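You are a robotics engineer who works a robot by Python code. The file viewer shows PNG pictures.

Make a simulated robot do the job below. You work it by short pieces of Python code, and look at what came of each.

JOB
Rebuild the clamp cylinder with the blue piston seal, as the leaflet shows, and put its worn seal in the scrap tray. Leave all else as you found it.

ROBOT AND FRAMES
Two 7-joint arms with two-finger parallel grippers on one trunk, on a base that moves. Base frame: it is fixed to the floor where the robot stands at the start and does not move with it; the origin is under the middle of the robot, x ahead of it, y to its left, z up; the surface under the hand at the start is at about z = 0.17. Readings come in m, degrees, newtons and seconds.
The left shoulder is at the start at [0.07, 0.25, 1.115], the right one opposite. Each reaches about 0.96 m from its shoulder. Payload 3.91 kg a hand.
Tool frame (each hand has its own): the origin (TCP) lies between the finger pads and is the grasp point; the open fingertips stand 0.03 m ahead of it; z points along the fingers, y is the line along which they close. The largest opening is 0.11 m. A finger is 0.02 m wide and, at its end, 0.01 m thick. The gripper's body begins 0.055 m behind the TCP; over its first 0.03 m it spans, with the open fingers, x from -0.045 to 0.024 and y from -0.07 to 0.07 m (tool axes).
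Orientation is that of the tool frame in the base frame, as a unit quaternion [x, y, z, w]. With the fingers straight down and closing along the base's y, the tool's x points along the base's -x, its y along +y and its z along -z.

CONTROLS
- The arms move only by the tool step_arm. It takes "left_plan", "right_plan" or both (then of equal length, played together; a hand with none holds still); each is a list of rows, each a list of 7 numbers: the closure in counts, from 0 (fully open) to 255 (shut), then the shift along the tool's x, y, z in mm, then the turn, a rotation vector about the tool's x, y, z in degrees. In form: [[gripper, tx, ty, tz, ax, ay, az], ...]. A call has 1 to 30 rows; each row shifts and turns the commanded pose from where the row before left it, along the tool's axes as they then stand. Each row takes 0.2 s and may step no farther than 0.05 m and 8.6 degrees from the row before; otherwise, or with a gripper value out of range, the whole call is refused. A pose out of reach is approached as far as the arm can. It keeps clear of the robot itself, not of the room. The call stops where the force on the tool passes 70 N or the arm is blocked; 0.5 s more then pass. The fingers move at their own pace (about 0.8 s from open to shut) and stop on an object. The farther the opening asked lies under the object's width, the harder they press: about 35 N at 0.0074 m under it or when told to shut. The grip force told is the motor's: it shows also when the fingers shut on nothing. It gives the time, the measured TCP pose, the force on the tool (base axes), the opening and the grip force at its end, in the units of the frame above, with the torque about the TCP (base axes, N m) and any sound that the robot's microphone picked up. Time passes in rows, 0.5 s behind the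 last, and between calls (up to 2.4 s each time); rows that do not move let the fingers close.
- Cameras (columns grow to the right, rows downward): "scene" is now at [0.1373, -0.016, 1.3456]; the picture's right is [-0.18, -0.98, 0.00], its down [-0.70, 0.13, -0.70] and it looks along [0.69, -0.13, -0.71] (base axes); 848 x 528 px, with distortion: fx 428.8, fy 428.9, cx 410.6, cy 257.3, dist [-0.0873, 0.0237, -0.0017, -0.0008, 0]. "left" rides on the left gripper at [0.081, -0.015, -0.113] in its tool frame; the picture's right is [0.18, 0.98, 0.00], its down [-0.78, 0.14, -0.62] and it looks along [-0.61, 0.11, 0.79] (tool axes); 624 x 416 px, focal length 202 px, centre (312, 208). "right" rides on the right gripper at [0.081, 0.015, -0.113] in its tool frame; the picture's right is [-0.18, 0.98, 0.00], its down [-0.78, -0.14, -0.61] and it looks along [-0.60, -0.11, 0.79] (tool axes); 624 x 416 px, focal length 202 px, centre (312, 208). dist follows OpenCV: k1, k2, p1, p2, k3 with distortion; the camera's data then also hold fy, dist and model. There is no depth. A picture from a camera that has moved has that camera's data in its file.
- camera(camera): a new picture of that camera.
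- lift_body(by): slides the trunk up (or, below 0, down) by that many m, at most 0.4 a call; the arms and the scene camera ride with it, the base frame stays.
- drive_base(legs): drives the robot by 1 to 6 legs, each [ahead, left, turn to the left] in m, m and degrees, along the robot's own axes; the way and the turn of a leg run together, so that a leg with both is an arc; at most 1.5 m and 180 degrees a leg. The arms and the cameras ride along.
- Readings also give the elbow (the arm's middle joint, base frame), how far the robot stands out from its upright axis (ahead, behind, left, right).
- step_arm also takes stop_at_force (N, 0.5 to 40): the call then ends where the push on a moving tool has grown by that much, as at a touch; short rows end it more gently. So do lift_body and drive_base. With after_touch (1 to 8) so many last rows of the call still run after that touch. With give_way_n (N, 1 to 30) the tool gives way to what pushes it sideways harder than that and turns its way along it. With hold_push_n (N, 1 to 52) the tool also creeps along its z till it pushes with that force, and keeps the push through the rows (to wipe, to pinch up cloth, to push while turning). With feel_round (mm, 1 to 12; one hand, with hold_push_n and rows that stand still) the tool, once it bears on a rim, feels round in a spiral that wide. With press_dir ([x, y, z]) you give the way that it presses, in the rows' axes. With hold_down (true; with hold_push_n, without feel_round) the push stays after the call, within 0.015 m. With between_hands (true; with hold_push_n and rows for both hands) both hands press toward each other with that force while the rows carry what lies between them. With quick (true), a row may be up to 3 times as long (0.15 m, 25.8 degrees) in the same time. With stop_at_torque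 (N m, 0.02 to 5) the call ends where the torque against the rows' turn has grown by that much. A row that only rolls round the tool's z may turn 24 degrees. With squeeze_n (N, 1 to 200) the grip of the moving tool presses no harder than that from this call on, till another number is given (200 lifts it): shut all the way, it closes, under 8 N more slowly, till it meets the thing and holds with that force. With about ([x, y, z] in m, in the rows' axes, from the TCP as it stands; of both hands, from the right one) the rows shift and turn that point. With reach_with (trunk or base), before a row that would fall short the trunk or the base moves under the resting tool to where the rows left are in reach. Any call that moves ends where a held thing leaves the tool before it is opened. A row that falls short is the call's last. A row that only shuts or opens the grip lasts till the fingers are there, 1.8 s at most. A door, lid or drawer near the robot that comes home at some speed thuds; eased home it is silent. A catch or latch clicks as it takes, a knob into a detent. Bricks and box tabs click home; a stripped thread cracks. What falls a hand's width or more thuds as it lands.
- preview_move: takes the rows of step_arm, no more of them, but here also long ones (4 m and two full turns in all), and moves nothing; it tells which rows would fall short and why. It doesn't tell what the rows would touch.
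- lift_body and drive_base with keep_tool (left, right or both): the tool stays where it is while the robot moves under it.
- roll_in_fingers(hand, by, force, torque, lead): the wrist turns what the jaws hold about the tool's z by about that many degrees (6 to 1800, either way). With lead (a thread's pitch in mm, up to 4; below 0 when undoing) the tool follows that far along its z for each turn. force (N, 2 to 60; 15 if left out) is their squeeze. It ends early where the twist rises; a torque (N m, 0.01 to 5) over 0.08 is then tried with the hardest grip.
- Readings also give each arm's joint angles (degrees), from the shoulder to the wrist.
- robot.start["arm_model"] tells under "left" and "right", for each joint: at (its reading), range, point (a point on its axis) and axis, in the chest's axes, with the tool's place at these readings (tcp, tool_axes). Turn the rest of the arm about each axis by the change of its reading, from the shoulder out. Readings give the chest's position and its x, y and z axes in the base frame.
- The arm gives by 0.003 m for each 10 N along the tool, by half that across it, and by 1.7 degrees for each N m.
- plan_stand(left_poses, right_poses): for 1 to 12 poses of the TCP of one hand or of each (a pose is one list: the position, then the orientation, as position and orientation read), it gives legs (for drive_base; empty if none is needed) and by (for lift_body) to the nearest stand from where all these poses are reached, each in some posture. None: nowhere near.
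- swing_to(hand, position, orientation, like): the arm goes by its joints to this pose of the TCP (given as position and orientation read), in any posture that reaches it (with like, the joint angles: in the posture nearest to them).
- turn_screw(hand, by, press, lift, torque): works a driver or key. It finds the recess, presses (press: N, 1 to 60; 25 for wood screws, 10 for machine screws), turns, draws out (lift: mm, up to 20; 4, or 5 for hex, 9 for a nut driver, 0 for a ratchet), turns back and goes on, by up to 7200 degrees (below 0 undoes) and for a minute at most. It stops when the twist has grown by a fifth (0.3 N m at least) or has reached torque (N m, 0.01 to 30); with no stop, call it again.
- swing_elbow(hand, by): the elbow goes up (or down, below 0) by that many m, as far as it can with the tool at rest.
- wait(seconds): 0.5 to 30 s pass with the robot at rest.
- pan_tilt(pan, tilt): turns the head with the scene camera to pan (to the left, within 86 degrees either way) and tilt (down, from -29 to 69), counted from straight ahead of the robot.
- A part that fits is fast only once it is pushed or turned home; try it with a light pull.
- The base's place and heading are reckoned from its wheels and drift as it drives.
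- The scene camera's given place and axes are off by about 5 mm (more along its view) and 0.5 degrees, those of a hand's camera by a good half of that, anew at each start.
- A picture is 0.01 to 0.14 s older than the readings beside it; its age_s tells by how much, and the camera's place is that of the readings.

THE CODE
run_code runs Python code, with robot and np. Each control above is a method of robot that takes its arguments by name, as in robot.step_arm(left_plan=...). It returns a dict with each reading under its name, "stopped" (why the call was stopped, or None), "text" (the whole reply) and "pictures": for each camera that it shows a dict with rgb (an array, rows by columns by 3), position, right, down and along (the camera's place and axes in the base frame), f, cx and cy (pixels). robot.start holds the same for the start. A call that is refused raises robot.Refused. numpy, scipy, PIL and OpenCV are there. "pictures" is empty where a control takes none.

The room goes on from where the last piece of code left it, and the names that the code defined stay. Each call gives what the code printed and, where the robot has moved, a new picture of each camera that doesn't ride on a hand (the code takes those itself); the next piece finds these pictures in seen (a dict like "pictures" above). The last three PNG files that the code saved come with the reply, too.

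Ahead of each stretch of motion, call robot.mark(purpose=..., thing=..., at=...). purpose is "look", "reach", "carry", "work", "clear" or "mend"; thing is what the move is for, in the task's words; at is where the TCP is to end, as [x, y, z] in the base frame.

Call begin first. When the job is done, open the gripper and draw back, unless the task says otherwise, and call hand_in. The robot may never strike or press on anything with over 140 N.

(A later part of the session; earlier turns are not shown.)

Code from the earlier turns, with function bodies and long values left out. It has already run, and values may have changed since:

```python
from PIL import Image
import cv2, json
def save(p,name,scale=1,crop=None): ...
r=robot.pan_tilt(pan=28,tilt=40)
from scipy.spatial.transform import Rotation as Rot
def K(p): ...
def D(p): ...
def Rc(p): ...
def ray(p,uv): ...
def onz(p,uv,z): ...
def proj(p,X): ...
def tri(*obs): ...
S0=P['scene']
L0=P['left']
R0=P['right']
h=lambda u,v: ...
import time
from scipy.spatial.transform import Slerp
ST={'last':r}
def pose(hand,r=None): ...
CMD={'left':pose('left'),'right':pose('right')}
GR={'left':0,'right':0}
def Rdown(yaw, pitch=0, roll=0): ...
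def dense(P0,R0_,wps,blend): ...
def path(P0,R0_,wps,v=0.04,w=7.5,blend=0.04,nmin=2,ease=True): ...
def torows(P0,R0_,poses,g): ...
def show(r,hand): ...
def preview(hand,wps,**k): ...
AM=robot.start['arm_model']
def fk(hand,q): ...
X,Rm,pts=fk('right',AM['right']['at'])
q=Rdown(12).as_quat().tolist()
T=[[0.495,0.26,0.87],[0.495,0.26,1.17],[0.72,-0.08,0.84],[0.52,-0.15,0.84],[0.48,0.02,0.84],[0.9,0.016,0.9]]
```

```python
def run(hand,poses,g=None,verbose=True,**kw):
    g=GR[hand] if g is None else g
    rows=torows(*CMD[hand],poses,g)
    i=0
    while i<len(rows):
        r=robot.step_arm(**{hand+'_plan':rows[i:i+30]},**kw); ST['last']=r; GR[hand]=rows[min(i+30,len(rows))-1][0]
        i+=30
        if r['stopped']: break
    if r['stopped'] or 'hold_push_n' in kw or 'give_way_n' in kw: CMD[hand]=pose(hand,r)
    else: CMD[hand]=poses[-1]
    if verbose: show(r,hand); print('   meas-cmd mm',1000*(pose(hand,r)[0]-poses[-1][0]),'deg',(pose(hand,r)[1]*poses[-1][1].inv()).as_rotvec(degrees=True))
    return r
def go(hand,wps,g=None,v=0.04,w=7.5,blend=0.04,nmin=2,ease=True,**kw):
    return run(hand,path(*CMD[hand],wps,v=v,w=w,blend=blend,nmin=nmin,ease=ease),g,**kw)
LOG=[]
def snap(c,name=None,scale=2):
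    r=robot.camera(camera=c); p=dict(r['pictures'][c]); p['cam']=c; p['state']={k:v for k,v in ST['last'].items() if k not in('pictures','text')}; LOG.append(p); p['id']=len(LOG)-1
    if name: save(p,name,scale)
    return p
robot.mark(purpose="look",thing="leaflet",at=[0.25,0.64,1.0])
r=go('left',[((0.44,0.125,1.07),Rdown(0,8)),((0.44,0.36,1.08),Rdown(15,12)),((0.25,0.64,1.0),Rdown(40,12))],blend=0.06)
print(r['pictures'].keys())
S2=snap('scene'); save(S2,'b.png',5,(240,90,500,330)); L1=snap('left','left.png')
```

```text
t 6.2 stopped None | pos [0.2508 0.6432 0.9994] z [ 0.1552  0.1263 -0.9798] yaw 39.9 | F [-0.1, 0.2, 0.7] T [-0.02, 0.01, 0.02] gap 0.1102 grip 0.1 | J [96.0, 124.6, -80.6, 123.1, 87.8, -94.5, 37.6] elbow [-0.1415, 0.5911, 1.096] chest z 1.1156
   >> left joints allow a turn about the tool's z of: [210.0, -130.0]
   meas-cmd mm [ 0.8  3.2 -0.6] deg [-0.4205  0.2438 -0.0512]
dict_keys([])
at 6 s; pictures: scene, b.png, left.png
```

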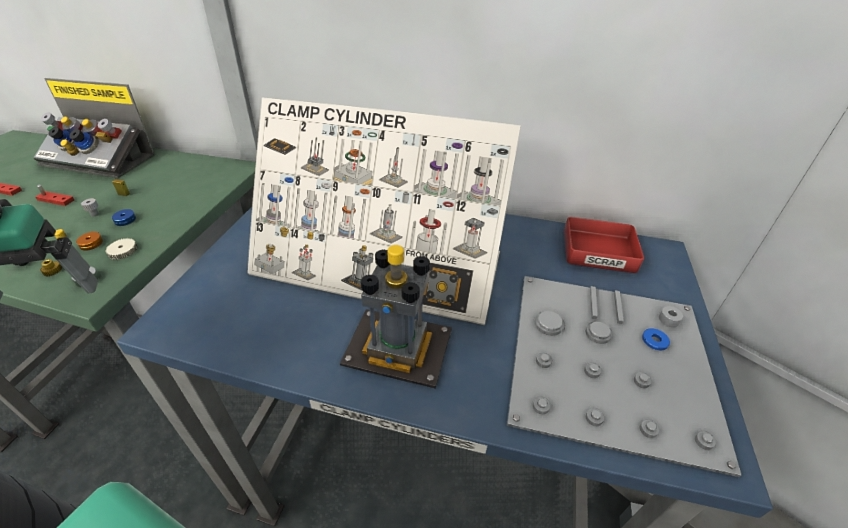

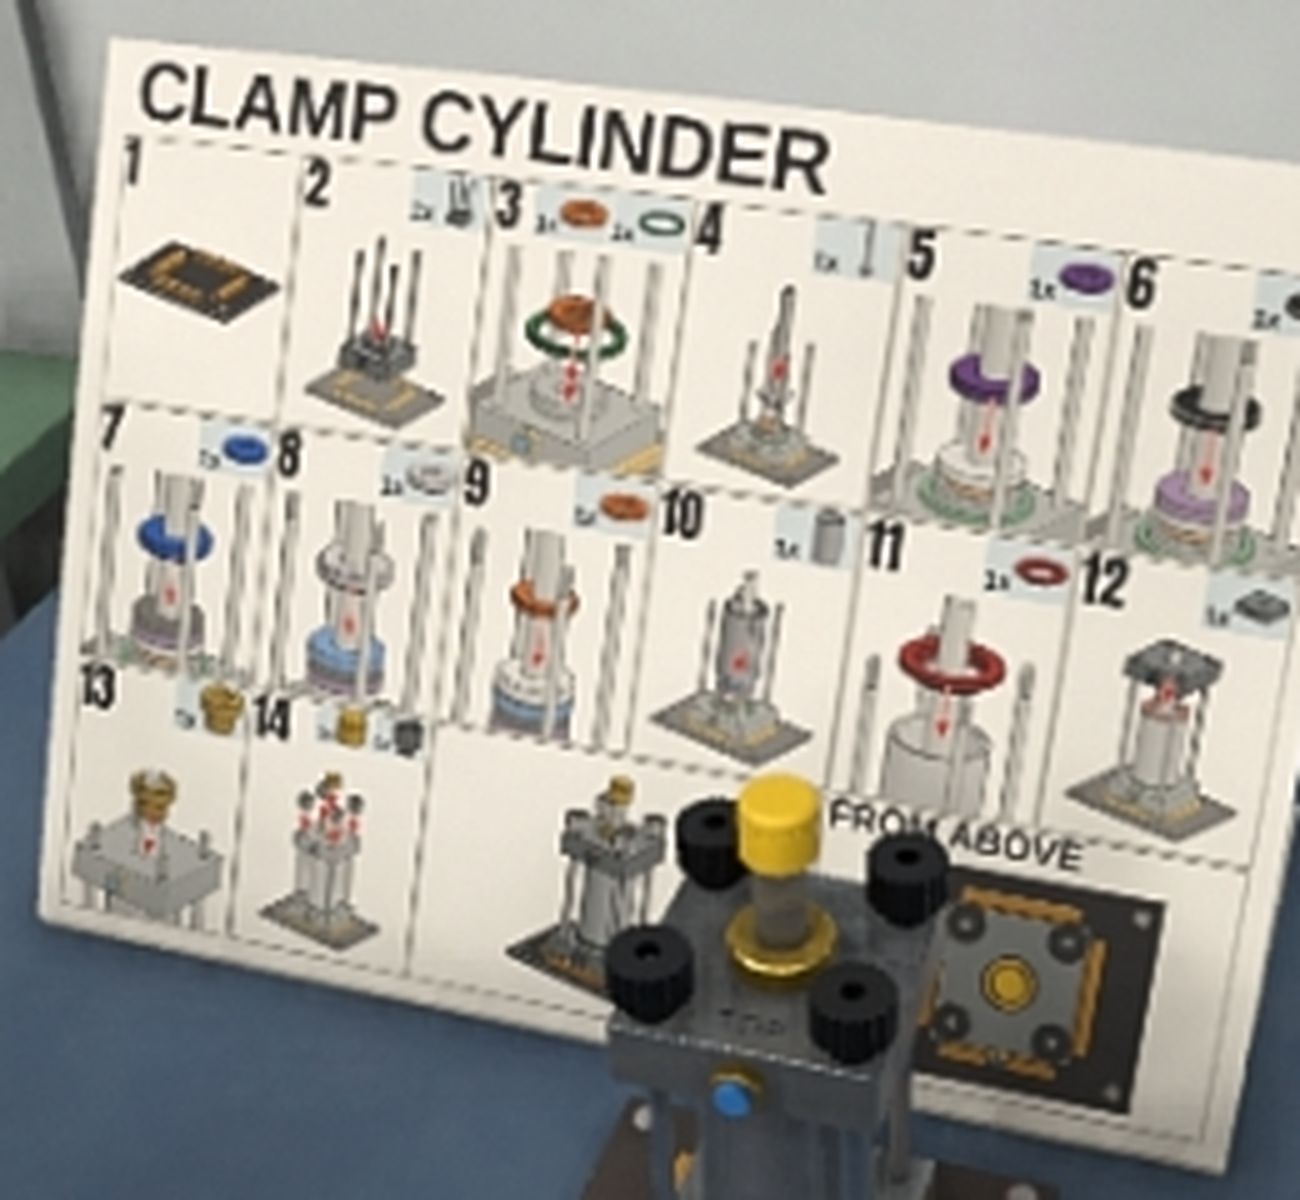

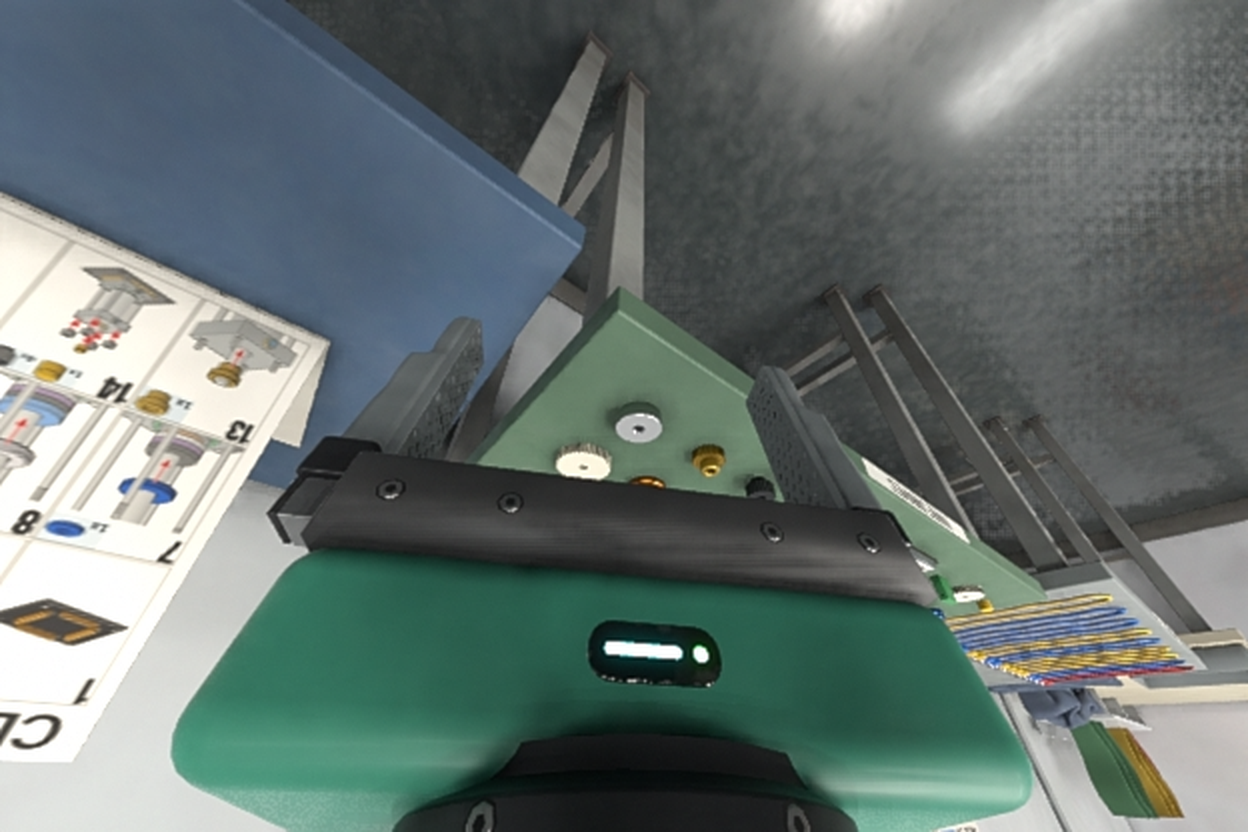

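```python
def snapavg(c,n=6):
    p=snap(c); acc=p['rgb'].astype(float)
    for i in range(n-1): acc+=robot.camera(camera=c)['pictures'][c]['rgb']
    p['f32']=(acc/n).astype(np.float32); p['rgb']=np.clip(acc/n+.5,0,255).astype(np.uint8); return p
def zoom(p,name,box,s,gamma=1.0,rot=False,grid=0,marks=None):
    x0,y0,x1,y1=box; im=p.get('f32',p['rgb'].astype(np.float32))
    M=np.array([[1/s,0,x0+0.5/s-0.5],[0,1/s,y0+0.5/s-0.5]])
    o=cv2.warpAffine(im,M,(int((x1-x0)*s),int((y1-y0)*s)),flags=cv2.INTER_CUBIC|cv2.WARP_INVERSE_MAP)
    o=(255*np.clip(o/255,0,1)**gamma).astype(np.uint8)
    if marks is not None:
        for m in marks:
            m=np.atleast_2d(m); q=((m+0.5-[x0,y0])*s-0.5)
            if len(q)==1: cv2.drawMarker(o,tuple(int(round(v)) for v in q[0]),(255,0,255),cv2.MARKER_CROSS,12,1)
            else: cv2.polylines(o,[np.round(q*16).astype(np.int32)],False,(255,0,255),1,cv2.LINE_AA,4)
    if rot: o=o[::-1,::-1].copy()
    Image.fromarray(o).save(name); return o
def unz(box,s): return lambda u,v:(box[0]+(u+.5)/s-.5,box[1]+(v+.5)/s-.5)
S2=snapavg('scene',10)
zoom(S2,'a.png',(370,125,525,265),9)
zoom(S2,'b.png',(330,235,460,395),8,0.7)
zoom(S2,'c.png',(495,205,755,485),5)
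```

```text
at 6 s; pictures: a.png, b.png, c.png
```

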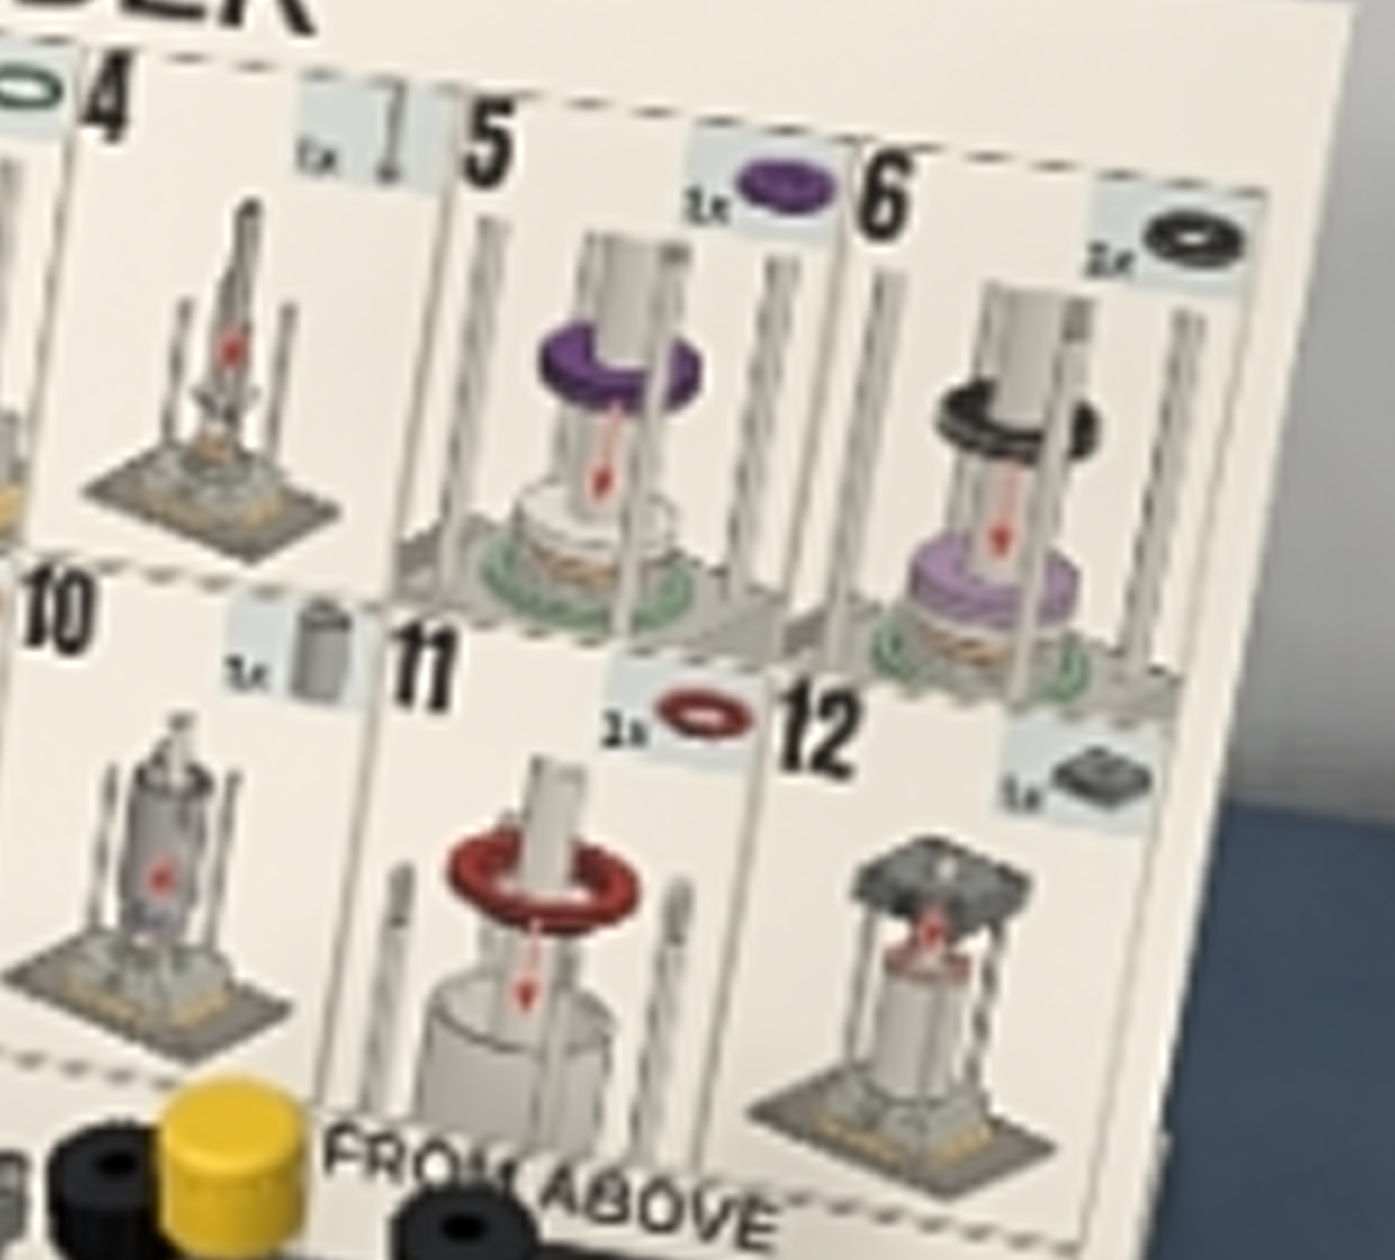

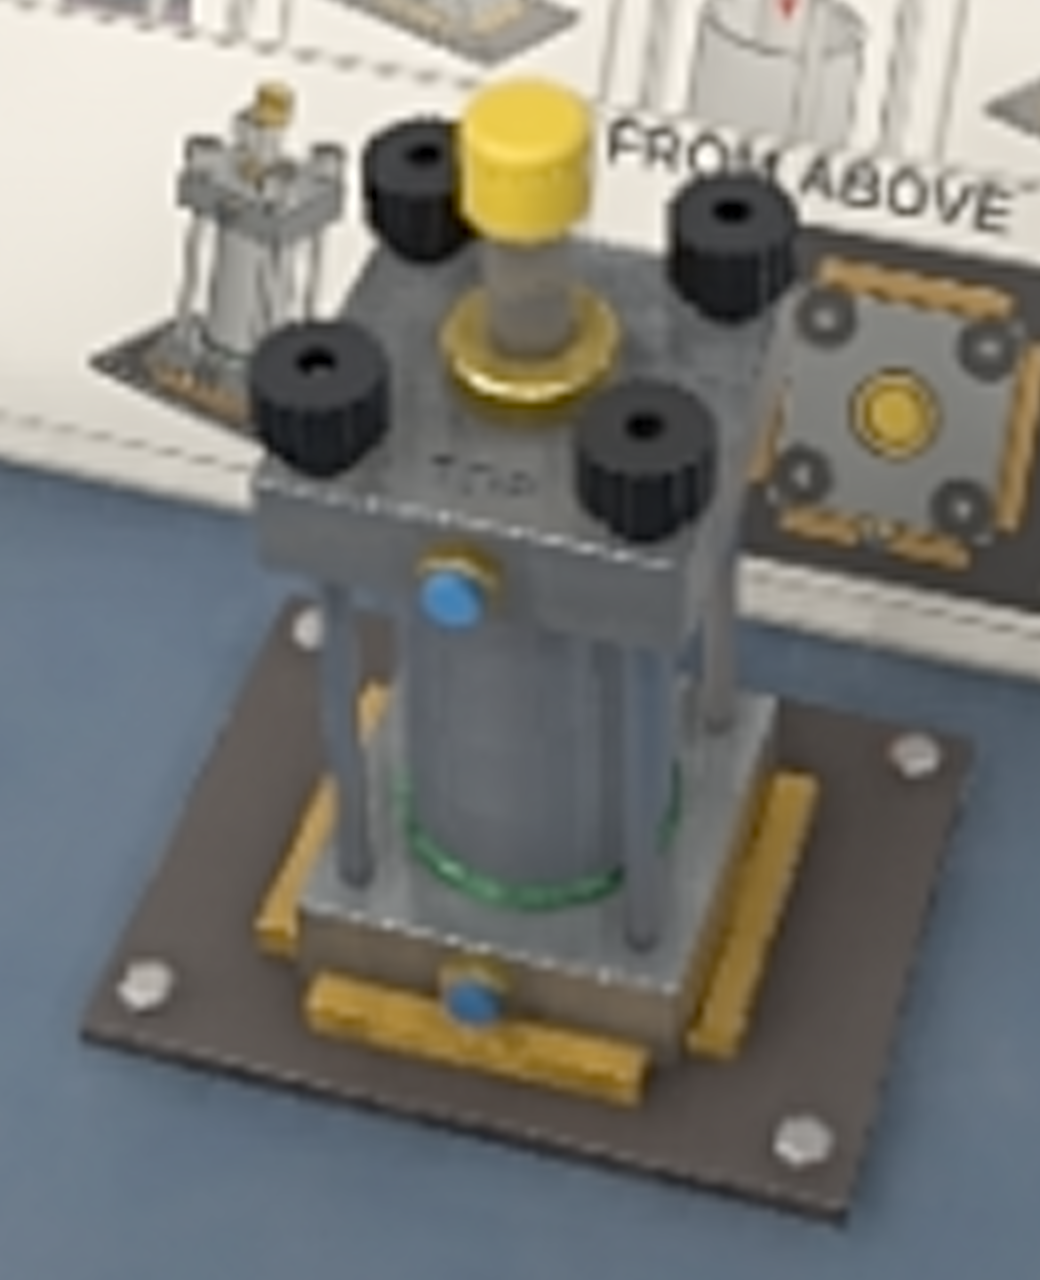

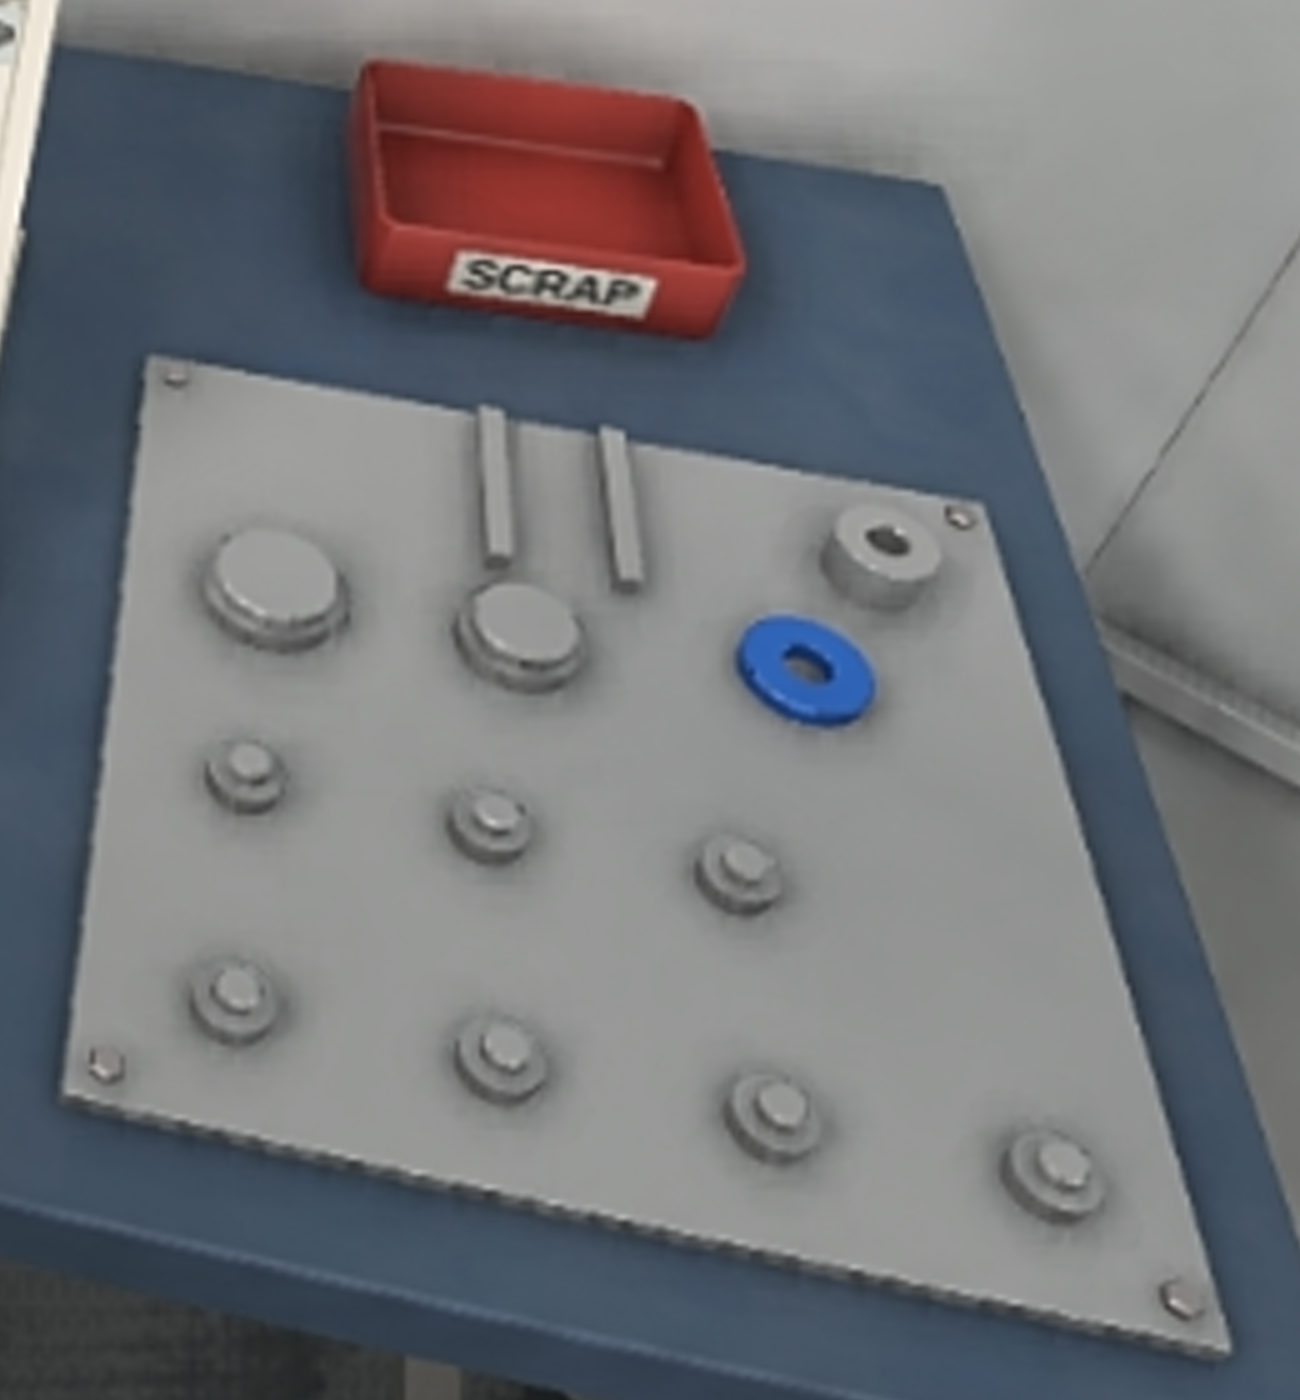

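```python
ZB=0.828
u=unz((495,205,755,485),5)
B={'p1':(238,990),'p2':(505,1050),'p3':(782,1105),'p4':(1063,1165),'q1':(248,762),'q2':(495,812),'q3':(745,860),'big1':(277,573),'big2':(523,622),'blue':(806,662),'cup':(886,540),'r1f':(497,552),'r1b':(490,408),'r2f':(627,575),'r2b':(612,430),'tray':(545,195)}
for k,v in B.items(): print(k,onz(S2,u(*v),ZB+0.012))
d=lambda a,b,z:1000*np.linalg.norm(onz(S2,u(*a),z)-onz(S2,u(*b),z))
print('blue OD',d((738,652),(876,682),0.84),'ID',d((782,657),(833,668),0.84),'big1',d((215,565),(340,585),0.84),'big2',d((465,612),(582,635),0.84))
u=unz((330,235,460,395),8)
print('endcap',d((258,482),(680,566),0.962),d((803,285),(680,566),0.962),'nuts',d((315,360),(645,425),0.978),d((730,210),(645,425),0.978),'nutD',d((575,420),(716,440),0.978),'capD',d((462,120),(592,135),1.012),'rod',d((485,285),(570,295),0.975),'gland',d((440,335),(622,350),0.966),'base',d((303,905),(683,985),0.85))
for uv in [(470,372),(545,377),(540,527),(650,527)]: print('beam',onz(S0,uv,0.17))
print('leg R foot',onz(S0,(445,492),0),'leg L foot',onz(S2,(268,522),0),onz(S2,(238,512),0))
print('base rim',onz(L0,h(600,10),0.25),onz(R0,h(740,8),0.25))
```

```text
p1 [0.4846 0.0305 0.84  ]
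p2 [ 0.4991 -0.0384  0.84  ]
p3 [ 0.5155 -0.108   0.84  ]
p4 [ 0.5303 -0.1771  0.84  ]
q1 [0.5606 0.0484 0.84  ]
q2 [ 0.5759 -0.0214  0.84  ]
q3 [ 0.5918 -0.0904  0.84  ]
big1 [0.6386 0.0597 0.84  ]
big2 [ 0.6543 -0.016   0.84  ]
blue [ 0.6787 -0.1003  0.84  ]
cup [ 0.7474 -0.1209  0.84  ]
r1f [ 0.6812 -0.003   0.84  ]
r1b [0.7501 0.0116 0.84  ]
r2f [ 0.6906 -0.0434  0.84  ]
r2b [ 0.7589 -0.0292  0.84  ]
tray [0.8858 0.0135 0.84  ]
blue OD 41.8452959273103 ID 15.498577037472657 big1 39.71993476668311 big2 36.275591836633616
endcap 70.37412565824938 69.67974210893443 nuts 55.09745308562256 54.00708446660363 nutD 22.597047582526773 capD 20.98469155494336 rod 14.36152089026218 gland 30.651109872983067 base 71.80979434547399
beam [ 0.7611 -0.3153  0.17  ]
beam [ 0.7001 -0.5371  0.17  ]
beam [ 0.313  -0.3694  0.17  ]
beam [ 0.2544 -0.6375  0.17  ]
leg R foot [ 0.4812 -0.181   0.    ] leg L foot [0.3047 0.6035 0.    ] [0.2817 0.6996 0.    ]
base rim [0.3078 0.0548 0.25  ] [ 0.3001 -0.0908  0.25  ]
at 6 s; pictures: none, as the robot has not moved
```

```python
from scipy.optimize import least_squares
def Rtilt(head,el):
    # fingers point along heading 'head', 'el' degrees below level, camera on top (far side when el=90)
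    hd,e=np.radians(head),np.radians(el)
    z=np.array([np.cos(hd)*np.cos(e),np.sin(hd)*np.cos(e),-np.sin(e)]); x=np.array([np.cos(hd)*np.sin(e),np.sin(hd)*np.sin(e),np.cos(e)])
    return Rot.from_matrix(np.array([x,np.cross(z,x),z]).T)
def ik(hand,Pw,Rw,stand,q0,wreg=0.002):
    sx,sy,sh,sz=stand; Rb=Rot.from_euler('z',sh,degrees=True)
    Pc=Rb.inv().apply(np.array(Pw)-[sx,sy,sz])-[0.003,-0.003,0]; Rcc=(Rb.inv()*Rw).as_matrix()
    rg=np.array(AM[hand]['range']); mid=rg.mean(1); hw=(rg[:,1]-rg[:,0])/2
    def f(q):
        X,Rm,pts=fk(hand,q)
        return np.r_[(X-Pc)*10,Rot.from_matrix(Rm.T@Rcc).as_rotvec()*2,wreg*((q-mid)/hw)**3*3]
    s=least_squares(f,np.clip(q0,rg[:,0]+1e-3,rg[:,1]-1e-3),bounds=(rg[:,0],rg[:,1]),x_scale=30,max_nfev=60)
    X,Rm,pts=fk(hand,s.x)
    return s.x,np.linalg.norm(s.fun[:6]),Rb.apply(pts)+[sx,sy,sz]
C=np.array([0.492,0.258,0])
def tcp_for(G,R,ahead=0.025): return np.array(G)-R.apply([0,0,ahead])
tests=[('cyl v low',C+[0,0,0.95],Rtilt(12,90)),('cyl v hi',C+[0,0,1.12],Rtilt(12,90)),('cyl d low',tcp_for(C+[0,0,.885],Rtilt(57,32)),Rtilt(57,32)),('cyl d hi',tcp_for(C+[0,0,1.04],Rtilt(57,32)),Rtilt(57,32)),
('p1',tcp_for([.485,.03,.845],Rtilt(45,32)),Rtilt(45,32)),('p2',tcp_for([.5,-.04,.845],Rtilt(45,32)),Rtilt(45,32)),('blue',tcp_for([.68,-.1,.845],Rtilt(35,32)),Rtilt(35,32)),('tray',tcp_for([.885,.013,.88],Rtilt(35,45)),Rtilt(35,45)),('rails',[.72,-.015,.87],Rtilt(12,90)),('big1',[.64,.06,.87],Rtilt(12,90)),('front v',[.52,-.1,.86],Rtilt(12,90))]
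for stand in [(0.06,0.08,12,1.28),(0.06,0.14,12,1.30),(0.05,0.1,0,1.3)]:
    print(stand); q=np.array(AM['right']['at']); q[6]=60
    for n,Pw,Rw in tests:
        q,e,pts=ik('right',Pw,Rw,stand,q); print('  %-10s'%n,np.round(q),'%.4f'%e,'elbow',np.round(pts[3],2))
```

```text
(0.06, 0.08, 12, 1.28)
  cyl v low  [  83.    6. -104.   98.  -99.   77.   94.] 0.0000 elbow [ 0.57 -0.09  1.23]
  cyl v hi   [ 104.    7. -101.  102.  -77.   79.   93.] 0.0001 elbow [ 0.56 -0.1   1.38]
  cyl d low  [ -19.  -23.  -18.  117. -164.   59.  -50.] 0.1038 elbow [ 0.05 -0.01  0.93]
  cyl d hi   [  60.   25.  -85.  131. -164.   69.   61.] 0.0503 elbow [ 0.52 -0.23  1.1 ]
  p1         [ -30.    6.   -6.  129. -149.   47.  -35.] 0.0000 elbow [ 0.01 -0.22  0.93]
  p2         [ -31.   13.    2.  128. -136.   46.  -38.] 0.0000 elbow [ 0.02 -0.28  0.94]
  blue       [  -9.   23.    1.  109. -137.   44.  -23.] 0.0000 elbow [ 0.18 -0.31  0.92]
  tray       [  38.   27.  -36.   75. -138.   51.   -1.] 0.0000 elbow [ 0.45 -0.27  1.01]
  rails      [  66.   38.  -86.   84. -108.   77.   47.] 0.0002 elbow [ 0.52 -0.31  1.15]
  big1       [  72.   33.  -99.   94. -107.   73.   65.] 0.0000 elbow [ 0.54 -0.28  1.17]
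  front v    [  56.   60.  -90.  121. -121.   75.   66.] 0.0000 elbow [ 0.42 -0.44  1.16]
(0.06, 0.14, 12, 1.3)
  cyl v low  [  80.   14. -105.  106. -104.   76.   94.] 0.0000 elbow [ 0.57 -0.09  1.23]
  cyl v hi   [ 104.   15. -102.  111.  -81.   77.   94.] 0.0000 elbow [ 0.57 -0.09  1.39]
  cyl d low  [ -12.    4.  -29.  120. -164.   52.  -20.] 0.0000 elbow [ 0.12 -0.13  0.91]
  cyl d hi   [  18.   22.  -48.  136. -164.   72.   19.] 0.0402 elbow [ 0.33 -0.19  0.95]
  p1         [ -33.   15.   -1.  126. -137.   40.  -37.] 0.0001 elbow [ 0.01 -0.23  0.97]
  p2         [ -35.   19.    8.  124. -122.   42.  -47.] 0.0000 elbow [ 0.01 -0.26  0.98]
  blue       [ -12.   32.    2.  105. -125.   37.  -28.] 0.0000 elbow [ 0.17 -0.31  0.97]
  tray       [  39.   36.  -42.   74. -129.   44.   -3.] 0.0002 elbow [ 0.44 -0.26  1.05]
  rails      [  66.   44.  -90.   85. -106.   72.   43.] 0.0002 elbow [ 0.5  -0.29  1.18]
  big1       [  68.   40.  -96.   97. -110.   72.   61.] 0.0000 elbow [ 0.51 -0.27  1.18]
  front v    [  47.   67.  -83.  120. -122.   71.   57.] 0.0000 elbow [ 0.38 -0.42  1.18]
(0.05, 0.1, 0, 1.3)
  cyl v low  [  77.   -4. -101.   89. -103.   80.   83.] 0.0000 elbow [ 0.5  -0.1   1.21]
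  cyl v hi   [ 101.   -4. -100.   94.  -79.   79.   84.] 0.0000 elbow [ 0.51 -0.1   1.38]
  cyl d low  [  -9.  -11.  -33.  109. -164.   56.  -34.] 0.0076 elbow [ 0.07 -0.06  0.91]
  cyl d hi   [  33.   12.  -64.  123. -163.   68.   24.] 0.0001 elbow [ 0.34 -0.21  0.97]
  p1         [ -18.   15.  -20.  120. -148.   45.  -29.] 0.0001 elbow [ 0.02 -0.25  0.93]
  p2         [ -18.   22.  -12.  119. -134.   44.  -36.] 0.0000 elbow [ 0.02 -0.29  0.94]
  blue       [   6.   26.  -18.   98. -133.   40.  -24.] 0.0001 elbow [ 0.18 -0.32  0.94]
  tray       [  50.   14.  -50.   56. -129.   43.  -10.] 0.0002 elbow [ 0.43 -0.23  1.06]
  rails      [  69.   20.  -92.   68. -105.   75.   38.] 0.0002 elbow [ 0.47 -0.27  1.16]
  big1       [  72.   18. -100.   81. -105.   72.   55.] 0.0000 elbow [ 0.48 -0.25  1.18]
  front v    [  63.   45.  -96.  110. -117.   73.   58.] 0.0000 elbow [ 0.38 -0.42  1.16]
at 6 s; pictures: none, as the robot has not moved
```

```python
rg=np.array(AM['right']['range'])
def marg(q): return np.minimum(q-rg[:,0],rg[:,1]-q)
def ik2(Pw,Rw,stand,q0):
    sx,sy,sh,sz=stand; Rb=Rot.from_euler('z',sh,degrees=True)
    Pc=Rb.inv().apply(np.array(Pw)-[sx,sy,sz])-[0.003,-0.003,0]; Rcc=(Rb.inv()*Rw).as_matrix()
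    def f(q):
        X,Rm,pts=fk('right',q)
        return np.r_[(X-Pc)*20,Rot.from_matrix(Rm.T@Rcc).as_rotvec()*4,0.1*np.exp(-marg(q)/20)]
    s=least_squares(f,np.clip(q0,rg[:,0]+1e-3,rg[:,1]-1e-3),bounds=(rg[:,0],rg[:,1]),x_scale=30,max_nfev=25)
    X,Rm,pts=fk('right',s.x)
    return s.x,np.linalg.norm(s.fun[:6]),Rb.apply(pts)+[sx,sy,sz]
res=[]
t0=time.time()
for stand in [(x,y,hd,z) for (x,y) in [(0.02,0.16),(0.02,0.24),(0.06,0.22),(-0.02,0.2)] for hd in (-10,5) for z in (1.25,1.36)]:
    out=[]
    for n,Pw,Rw in tests:
        q0=np.array([70,35,-90,100,-105,75,60.]) if Rw.apply([0,0,1])[2]<-0.9 else np.array([20,35,-40,115,-130,60,10.])
        q,e,pts=ik2(Pw,Rw,stand,q0); out.append((n,q,e,pts))
    res.append((stand,out)); print(stand,[int(marg(o[1]).min()) if o[2]<0.02 else 'X' for o in out])
print(time.time()-t0)
```

```text
(0.02, 0.16, -10, 1.25) [16, 16, 10, 18, 25, 28, 45, 26, 31, 33, 42]
(0.02, 0.16, -10, 1.36) [16, 16, 14, 11, 32, 43, 56, 'X', 24, 29, 47]
(0.02, 0.16, 5, 1.25) [33, 33, 5, 12, 17, 20, 41, 45, 42, 42, 30]
(0.02, 0.16, 5, 1.36) [32, 33, 11, 5, 33, 36, 53, 42, 48, 47, 41]
(0.02, 0.24, -10, 1.25) [27, 27, 20, 17, 26, 31, 59, 29, 38, 41, 42]
(0.02, 0.24, -10, 1.36) [26, 27, 24, 20, 41, 46, 58, 'X', 32, 37, 49]
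(0.02, 0.24, 5, 1.25) [34, 32, 16, 6, 19, 24, 48, 49, 42, 42, 32]
(0.02, 0.24, 5, 1.36) [40, 32, 21, 14, 34, 39, 63, 40, 49, 48, 43]
(0.06, 0.22, -10, 1.25) [25, 25, 13, 12, 20, 25, 50, 36, 41, 41, 35]
(0.06, 0.22, -10, 1.36) [25, 24, 18, 13, 36, 40, 61, 29, 37, 40, 46]
(0.06, 0.22, 5, 1.25) [30, 28, 10, 2, 14, 19, 41, 46, 43, 42, 25]
(0.06, 0.22, 5, 1.36) [37, 28, 16, 9, 30, 34, 55, 54, 49, 48, 36]
(-0.02, 0.2, -10, 1.25) [20, 20, 19, 26, 30, 35, 57, 'X', 27, 33, 42]
(-0.02, 0.2, -10, 1.36) [20, 20, 22, 20, 41, 50, 53, 'X', 'X', 28, 48]
(-0.02, 0.2, 5, 1.25) [38, 37, 14, 14, 22, 26, 52, 44, 42, 42, 37]
(-0.02, 0.2, 5, 1.36) [37, 38, 18, 14, 37, 42, 64, 19, 47, 48, 48]
29.595863580703735
at 6 s; pictures: none, as the robot has not moved
```

```python
R1=snapavg('right',4); L1=snapavg('left',4)
robot.mark(purpose="reach",thing="clamp cylinder",at=[0.47,-0.066,1.24])
r=robot.lift_body(by=0.21); ST['last']=r; show(r,'right')
r=robot.drive_base(legs=[[0.01,0.24,0]]); ST['last']=r; show(r,'right'); print(r['robot x, y, heading'])
r=robot.pan_tilt(pan=-8,tilt=55); ST['last']=r; print(r['text'])
CMD['left']=pose('left');CMD['right']=pose('right')
S3=snapavg('scene',6); R2=snapavg('right',6); save(R2,'right.png',2); save(S3,'scene.png',2)
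```

```text
t 9.2 stopped None | pos [ 0.4621 -0.3055  1.2397] z [-0.002  0.    -1.   ] yaw -0.1 | F [0.9, -0.4, 1.1] T [0.01, 0.0, 0.02] gap 0.1101 grip 0.0 | J [73.1, 59.7, -50.9, 122.2, -84.0, 115.1, -119.1] elbow [0.2799, -0.5866, 1.2717] chest z 1.3226
t 11.7 stopped None | pos [ 0.4702 -0.0661  1.2405] z [-0.002  0.    -1.   ] yaw -0.1 | F [-0.1, 0.3, -0.3] T [0.02, 0.0, 0.0] gap 0.1101 grip 0.0 | J [73.2, 59.7, -50.8, 122.2, -84.0, 115.2, -119.1] elbow [0.2878, -0.3467, 1.269] chest z 1.3219
[0.0087, 0.239, -0.3]
time: 13.1
left_position: [0.2602, 0.8812, 1.2105]
left_orientation: [-0.338, 0.935, 0.034, 0.096]
left_ft_force: [0.9, 0.4, 0.5]
left_ft_torque: [-0.02, 0.0, -0.01]
left_finger_gap: 0.1102
left_grip_force: 0.0
left_joint angles: [95.9, 124.5, -80.1, 123.0, 88.0, -94.9, 37.5]
left_elbow: [-0.1302, 0.8295, 1.3047]
right_position: [0.4705, -0.0661, 1.2405]
right_orientation: [0.001, 1.0, 0.0, -0.001]
right_ft_force: [1.0, -0.2, -0.8]
right_ft_torque: [-0.01, 0.01, 0.0]
right_finger_gap: 0.1101
right_grip_force: 0.0
right_joint angles: [73.2, 59.7, -50.8, 122.2, -84.0, 115.2, -119.1]
right_elbow: [0.2883, -0.3481, 1.2717]
trunk travel left (down, up): [-0.757, 0.183]
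robot x, y, heading: [0.0087, 0.2388, -0.3]
stands out: [0.517, 0.29, 0.704, 0.67]
chest position: [0.0119, 0.2393, 1.3219]
chest axes: [[1.0, -0.0013, -0.0017], [0.0013, 1.0, -0.0006], [0.0017, 0.0006, 1.0]]
head pan, tilt: [-8.0, 55.0]
at 13 s; pictures: scene, right.png, scene.png
```

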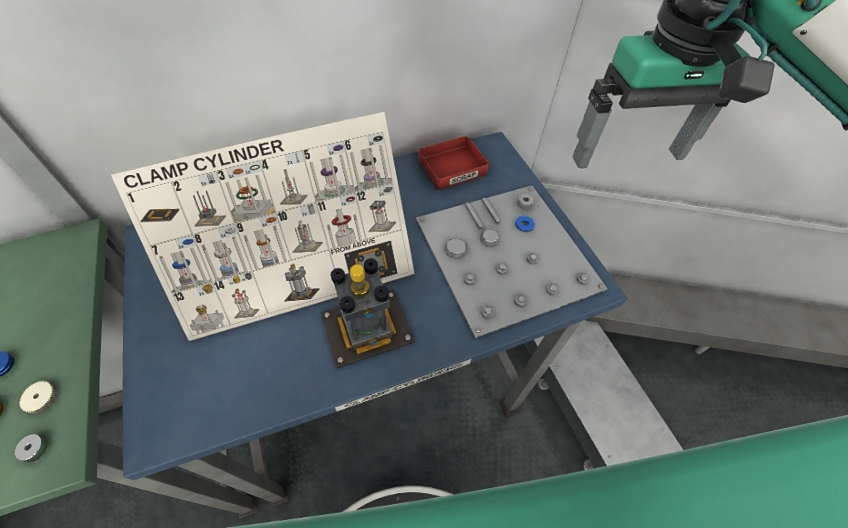

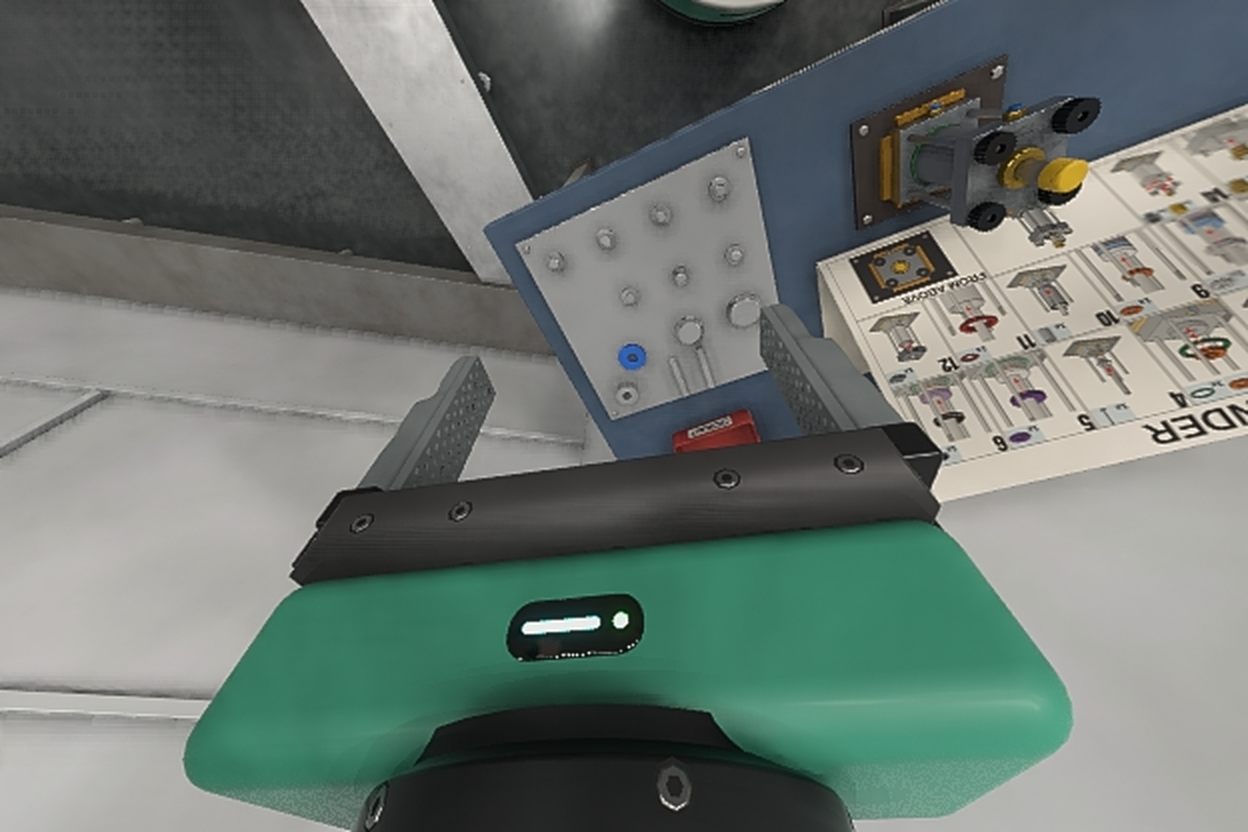

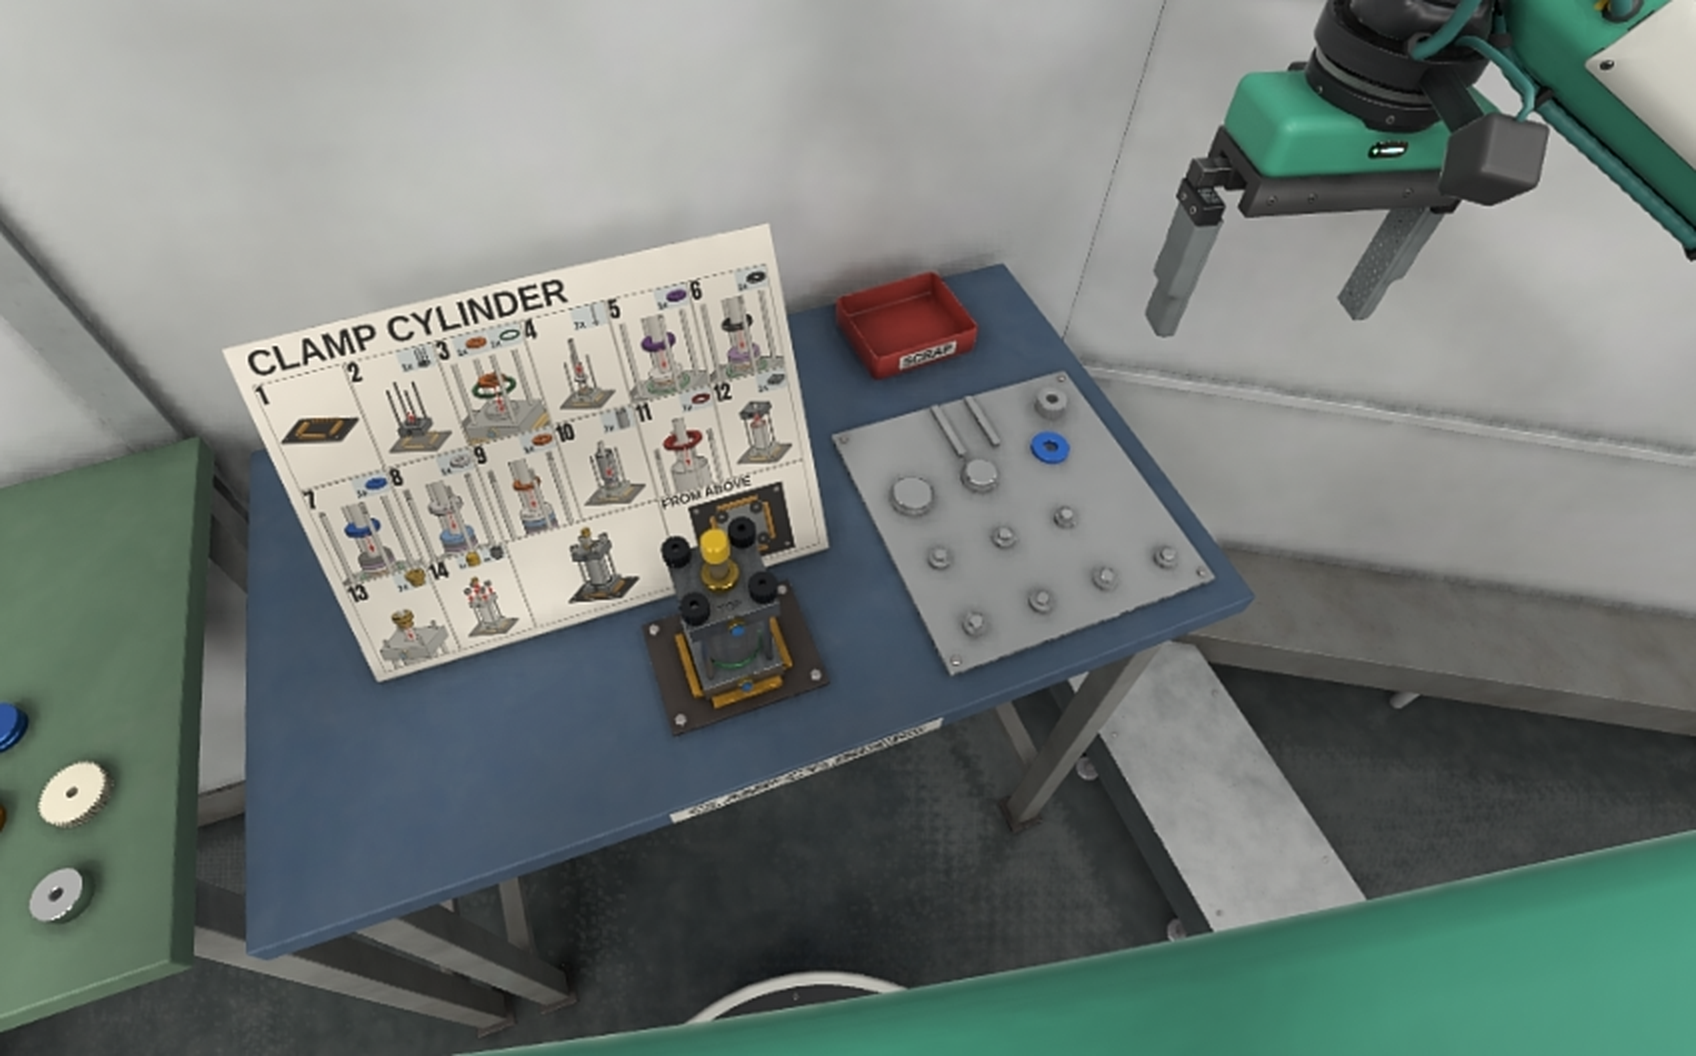

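```python
def gc(gap): return float(np.clip(255*(1-gap/0.110),0,255))
print(tri((S3,h(714,541)),(R2,h(1070,171))))
ps=path(*CMD['right'],[((0.485,0.21,1.15),Rtilt(100,90)),((0.492,0.258,1.08),Rtilt(12,90))],v=0.045,w=8)
print(len(ps),robot.preview_move(right_plan=torows(*CMD['right'],ps,0)[:30])['text'])
robot.mark(purpose="reach",thing="yellow rod cap",at=[0.492,0.258,1.03])
r=go('right',[((0.485,0.21,1.15),Rtilt(100,90))],g=gc(0.07),w=8)
R3=snapavg('right',6); save(R3,'right.png',2)
```

```text
(array([0.4865, 0.2579, 1.0149]), [np.float64(0.4), np.float64(0.4)])
23 every row is in reach
t 15.9 stopped None | pos [0.484  0.2087 1.1507] z [ 0.0005 -0.0056 -1.    ] yaw -79.9 | F [0.9, -0.2, 0.4] T [-0.01, -0.01, 0.01] gap 0.07 grip 0.0 | J [82.9, 24.0, -79.5, 113.0, -93.1, 99.6, -12.0] elbow [0.4467, -0.153, 1.2815] chest z 1.3232
   >> right joints allow a turn about the tool's z of: [180.0, -160.0]
   meas-cmd mm [-1.  -1.3  0.7] deg [-0.3228 -0.0282  0.1395]
at 16 s; pictures: scene, right.png
```

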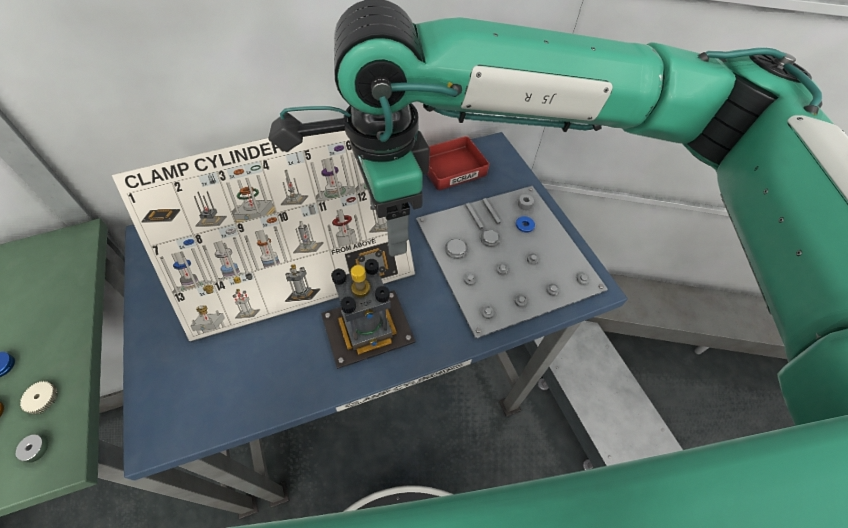

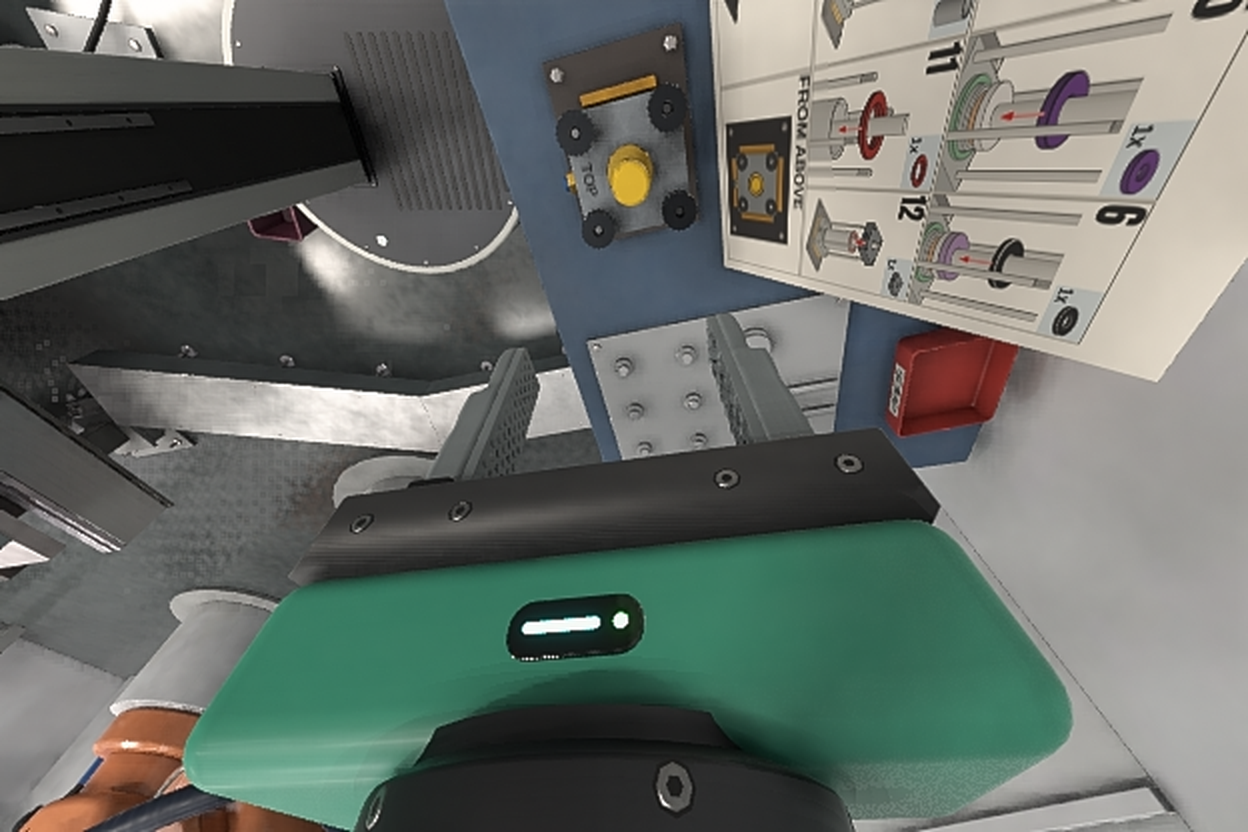

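```python
print(tri((S3,h(714,541)),(R2,h(1070,171)),(R3,h(629,183))))
r=go('right',[((0.488,0.258,1.07),Rtilt(12,90))],g=gc(0.045),w=8)
R4=snapavg('right',6); save(R4,'right.png',2); S4=snapavg('scene',4)
```

```text
(array([0.4871, 0.2574, 1.0148]), [np.float64(1.0), np.float64(0.7), np.float64(1.3)])
t 19.5 stopped None | pos [0.4854 0.2566 1.0709] z [-0.0016 -0.0042 -1.    ] yaw -167.8 | F [1.0, 0.8, -0.2] T [0.0, -0.02, 0.0] gap 0.0452 grip 0.1 | J [74.2, 17.3, -82.3, 107.3, -103.7, 97.1, 75.9] elbow [0.4525, -0.1118, 1.2215] chest z 1.3234
   >> right joints allow a turn about the tool's z of: [100.0, -250.0]
   meas-cmd mm [-2.6 -1.4  0.9] deg [-0.24   0.09   0.174]
at 20 s; pictures: scene, right.png
```

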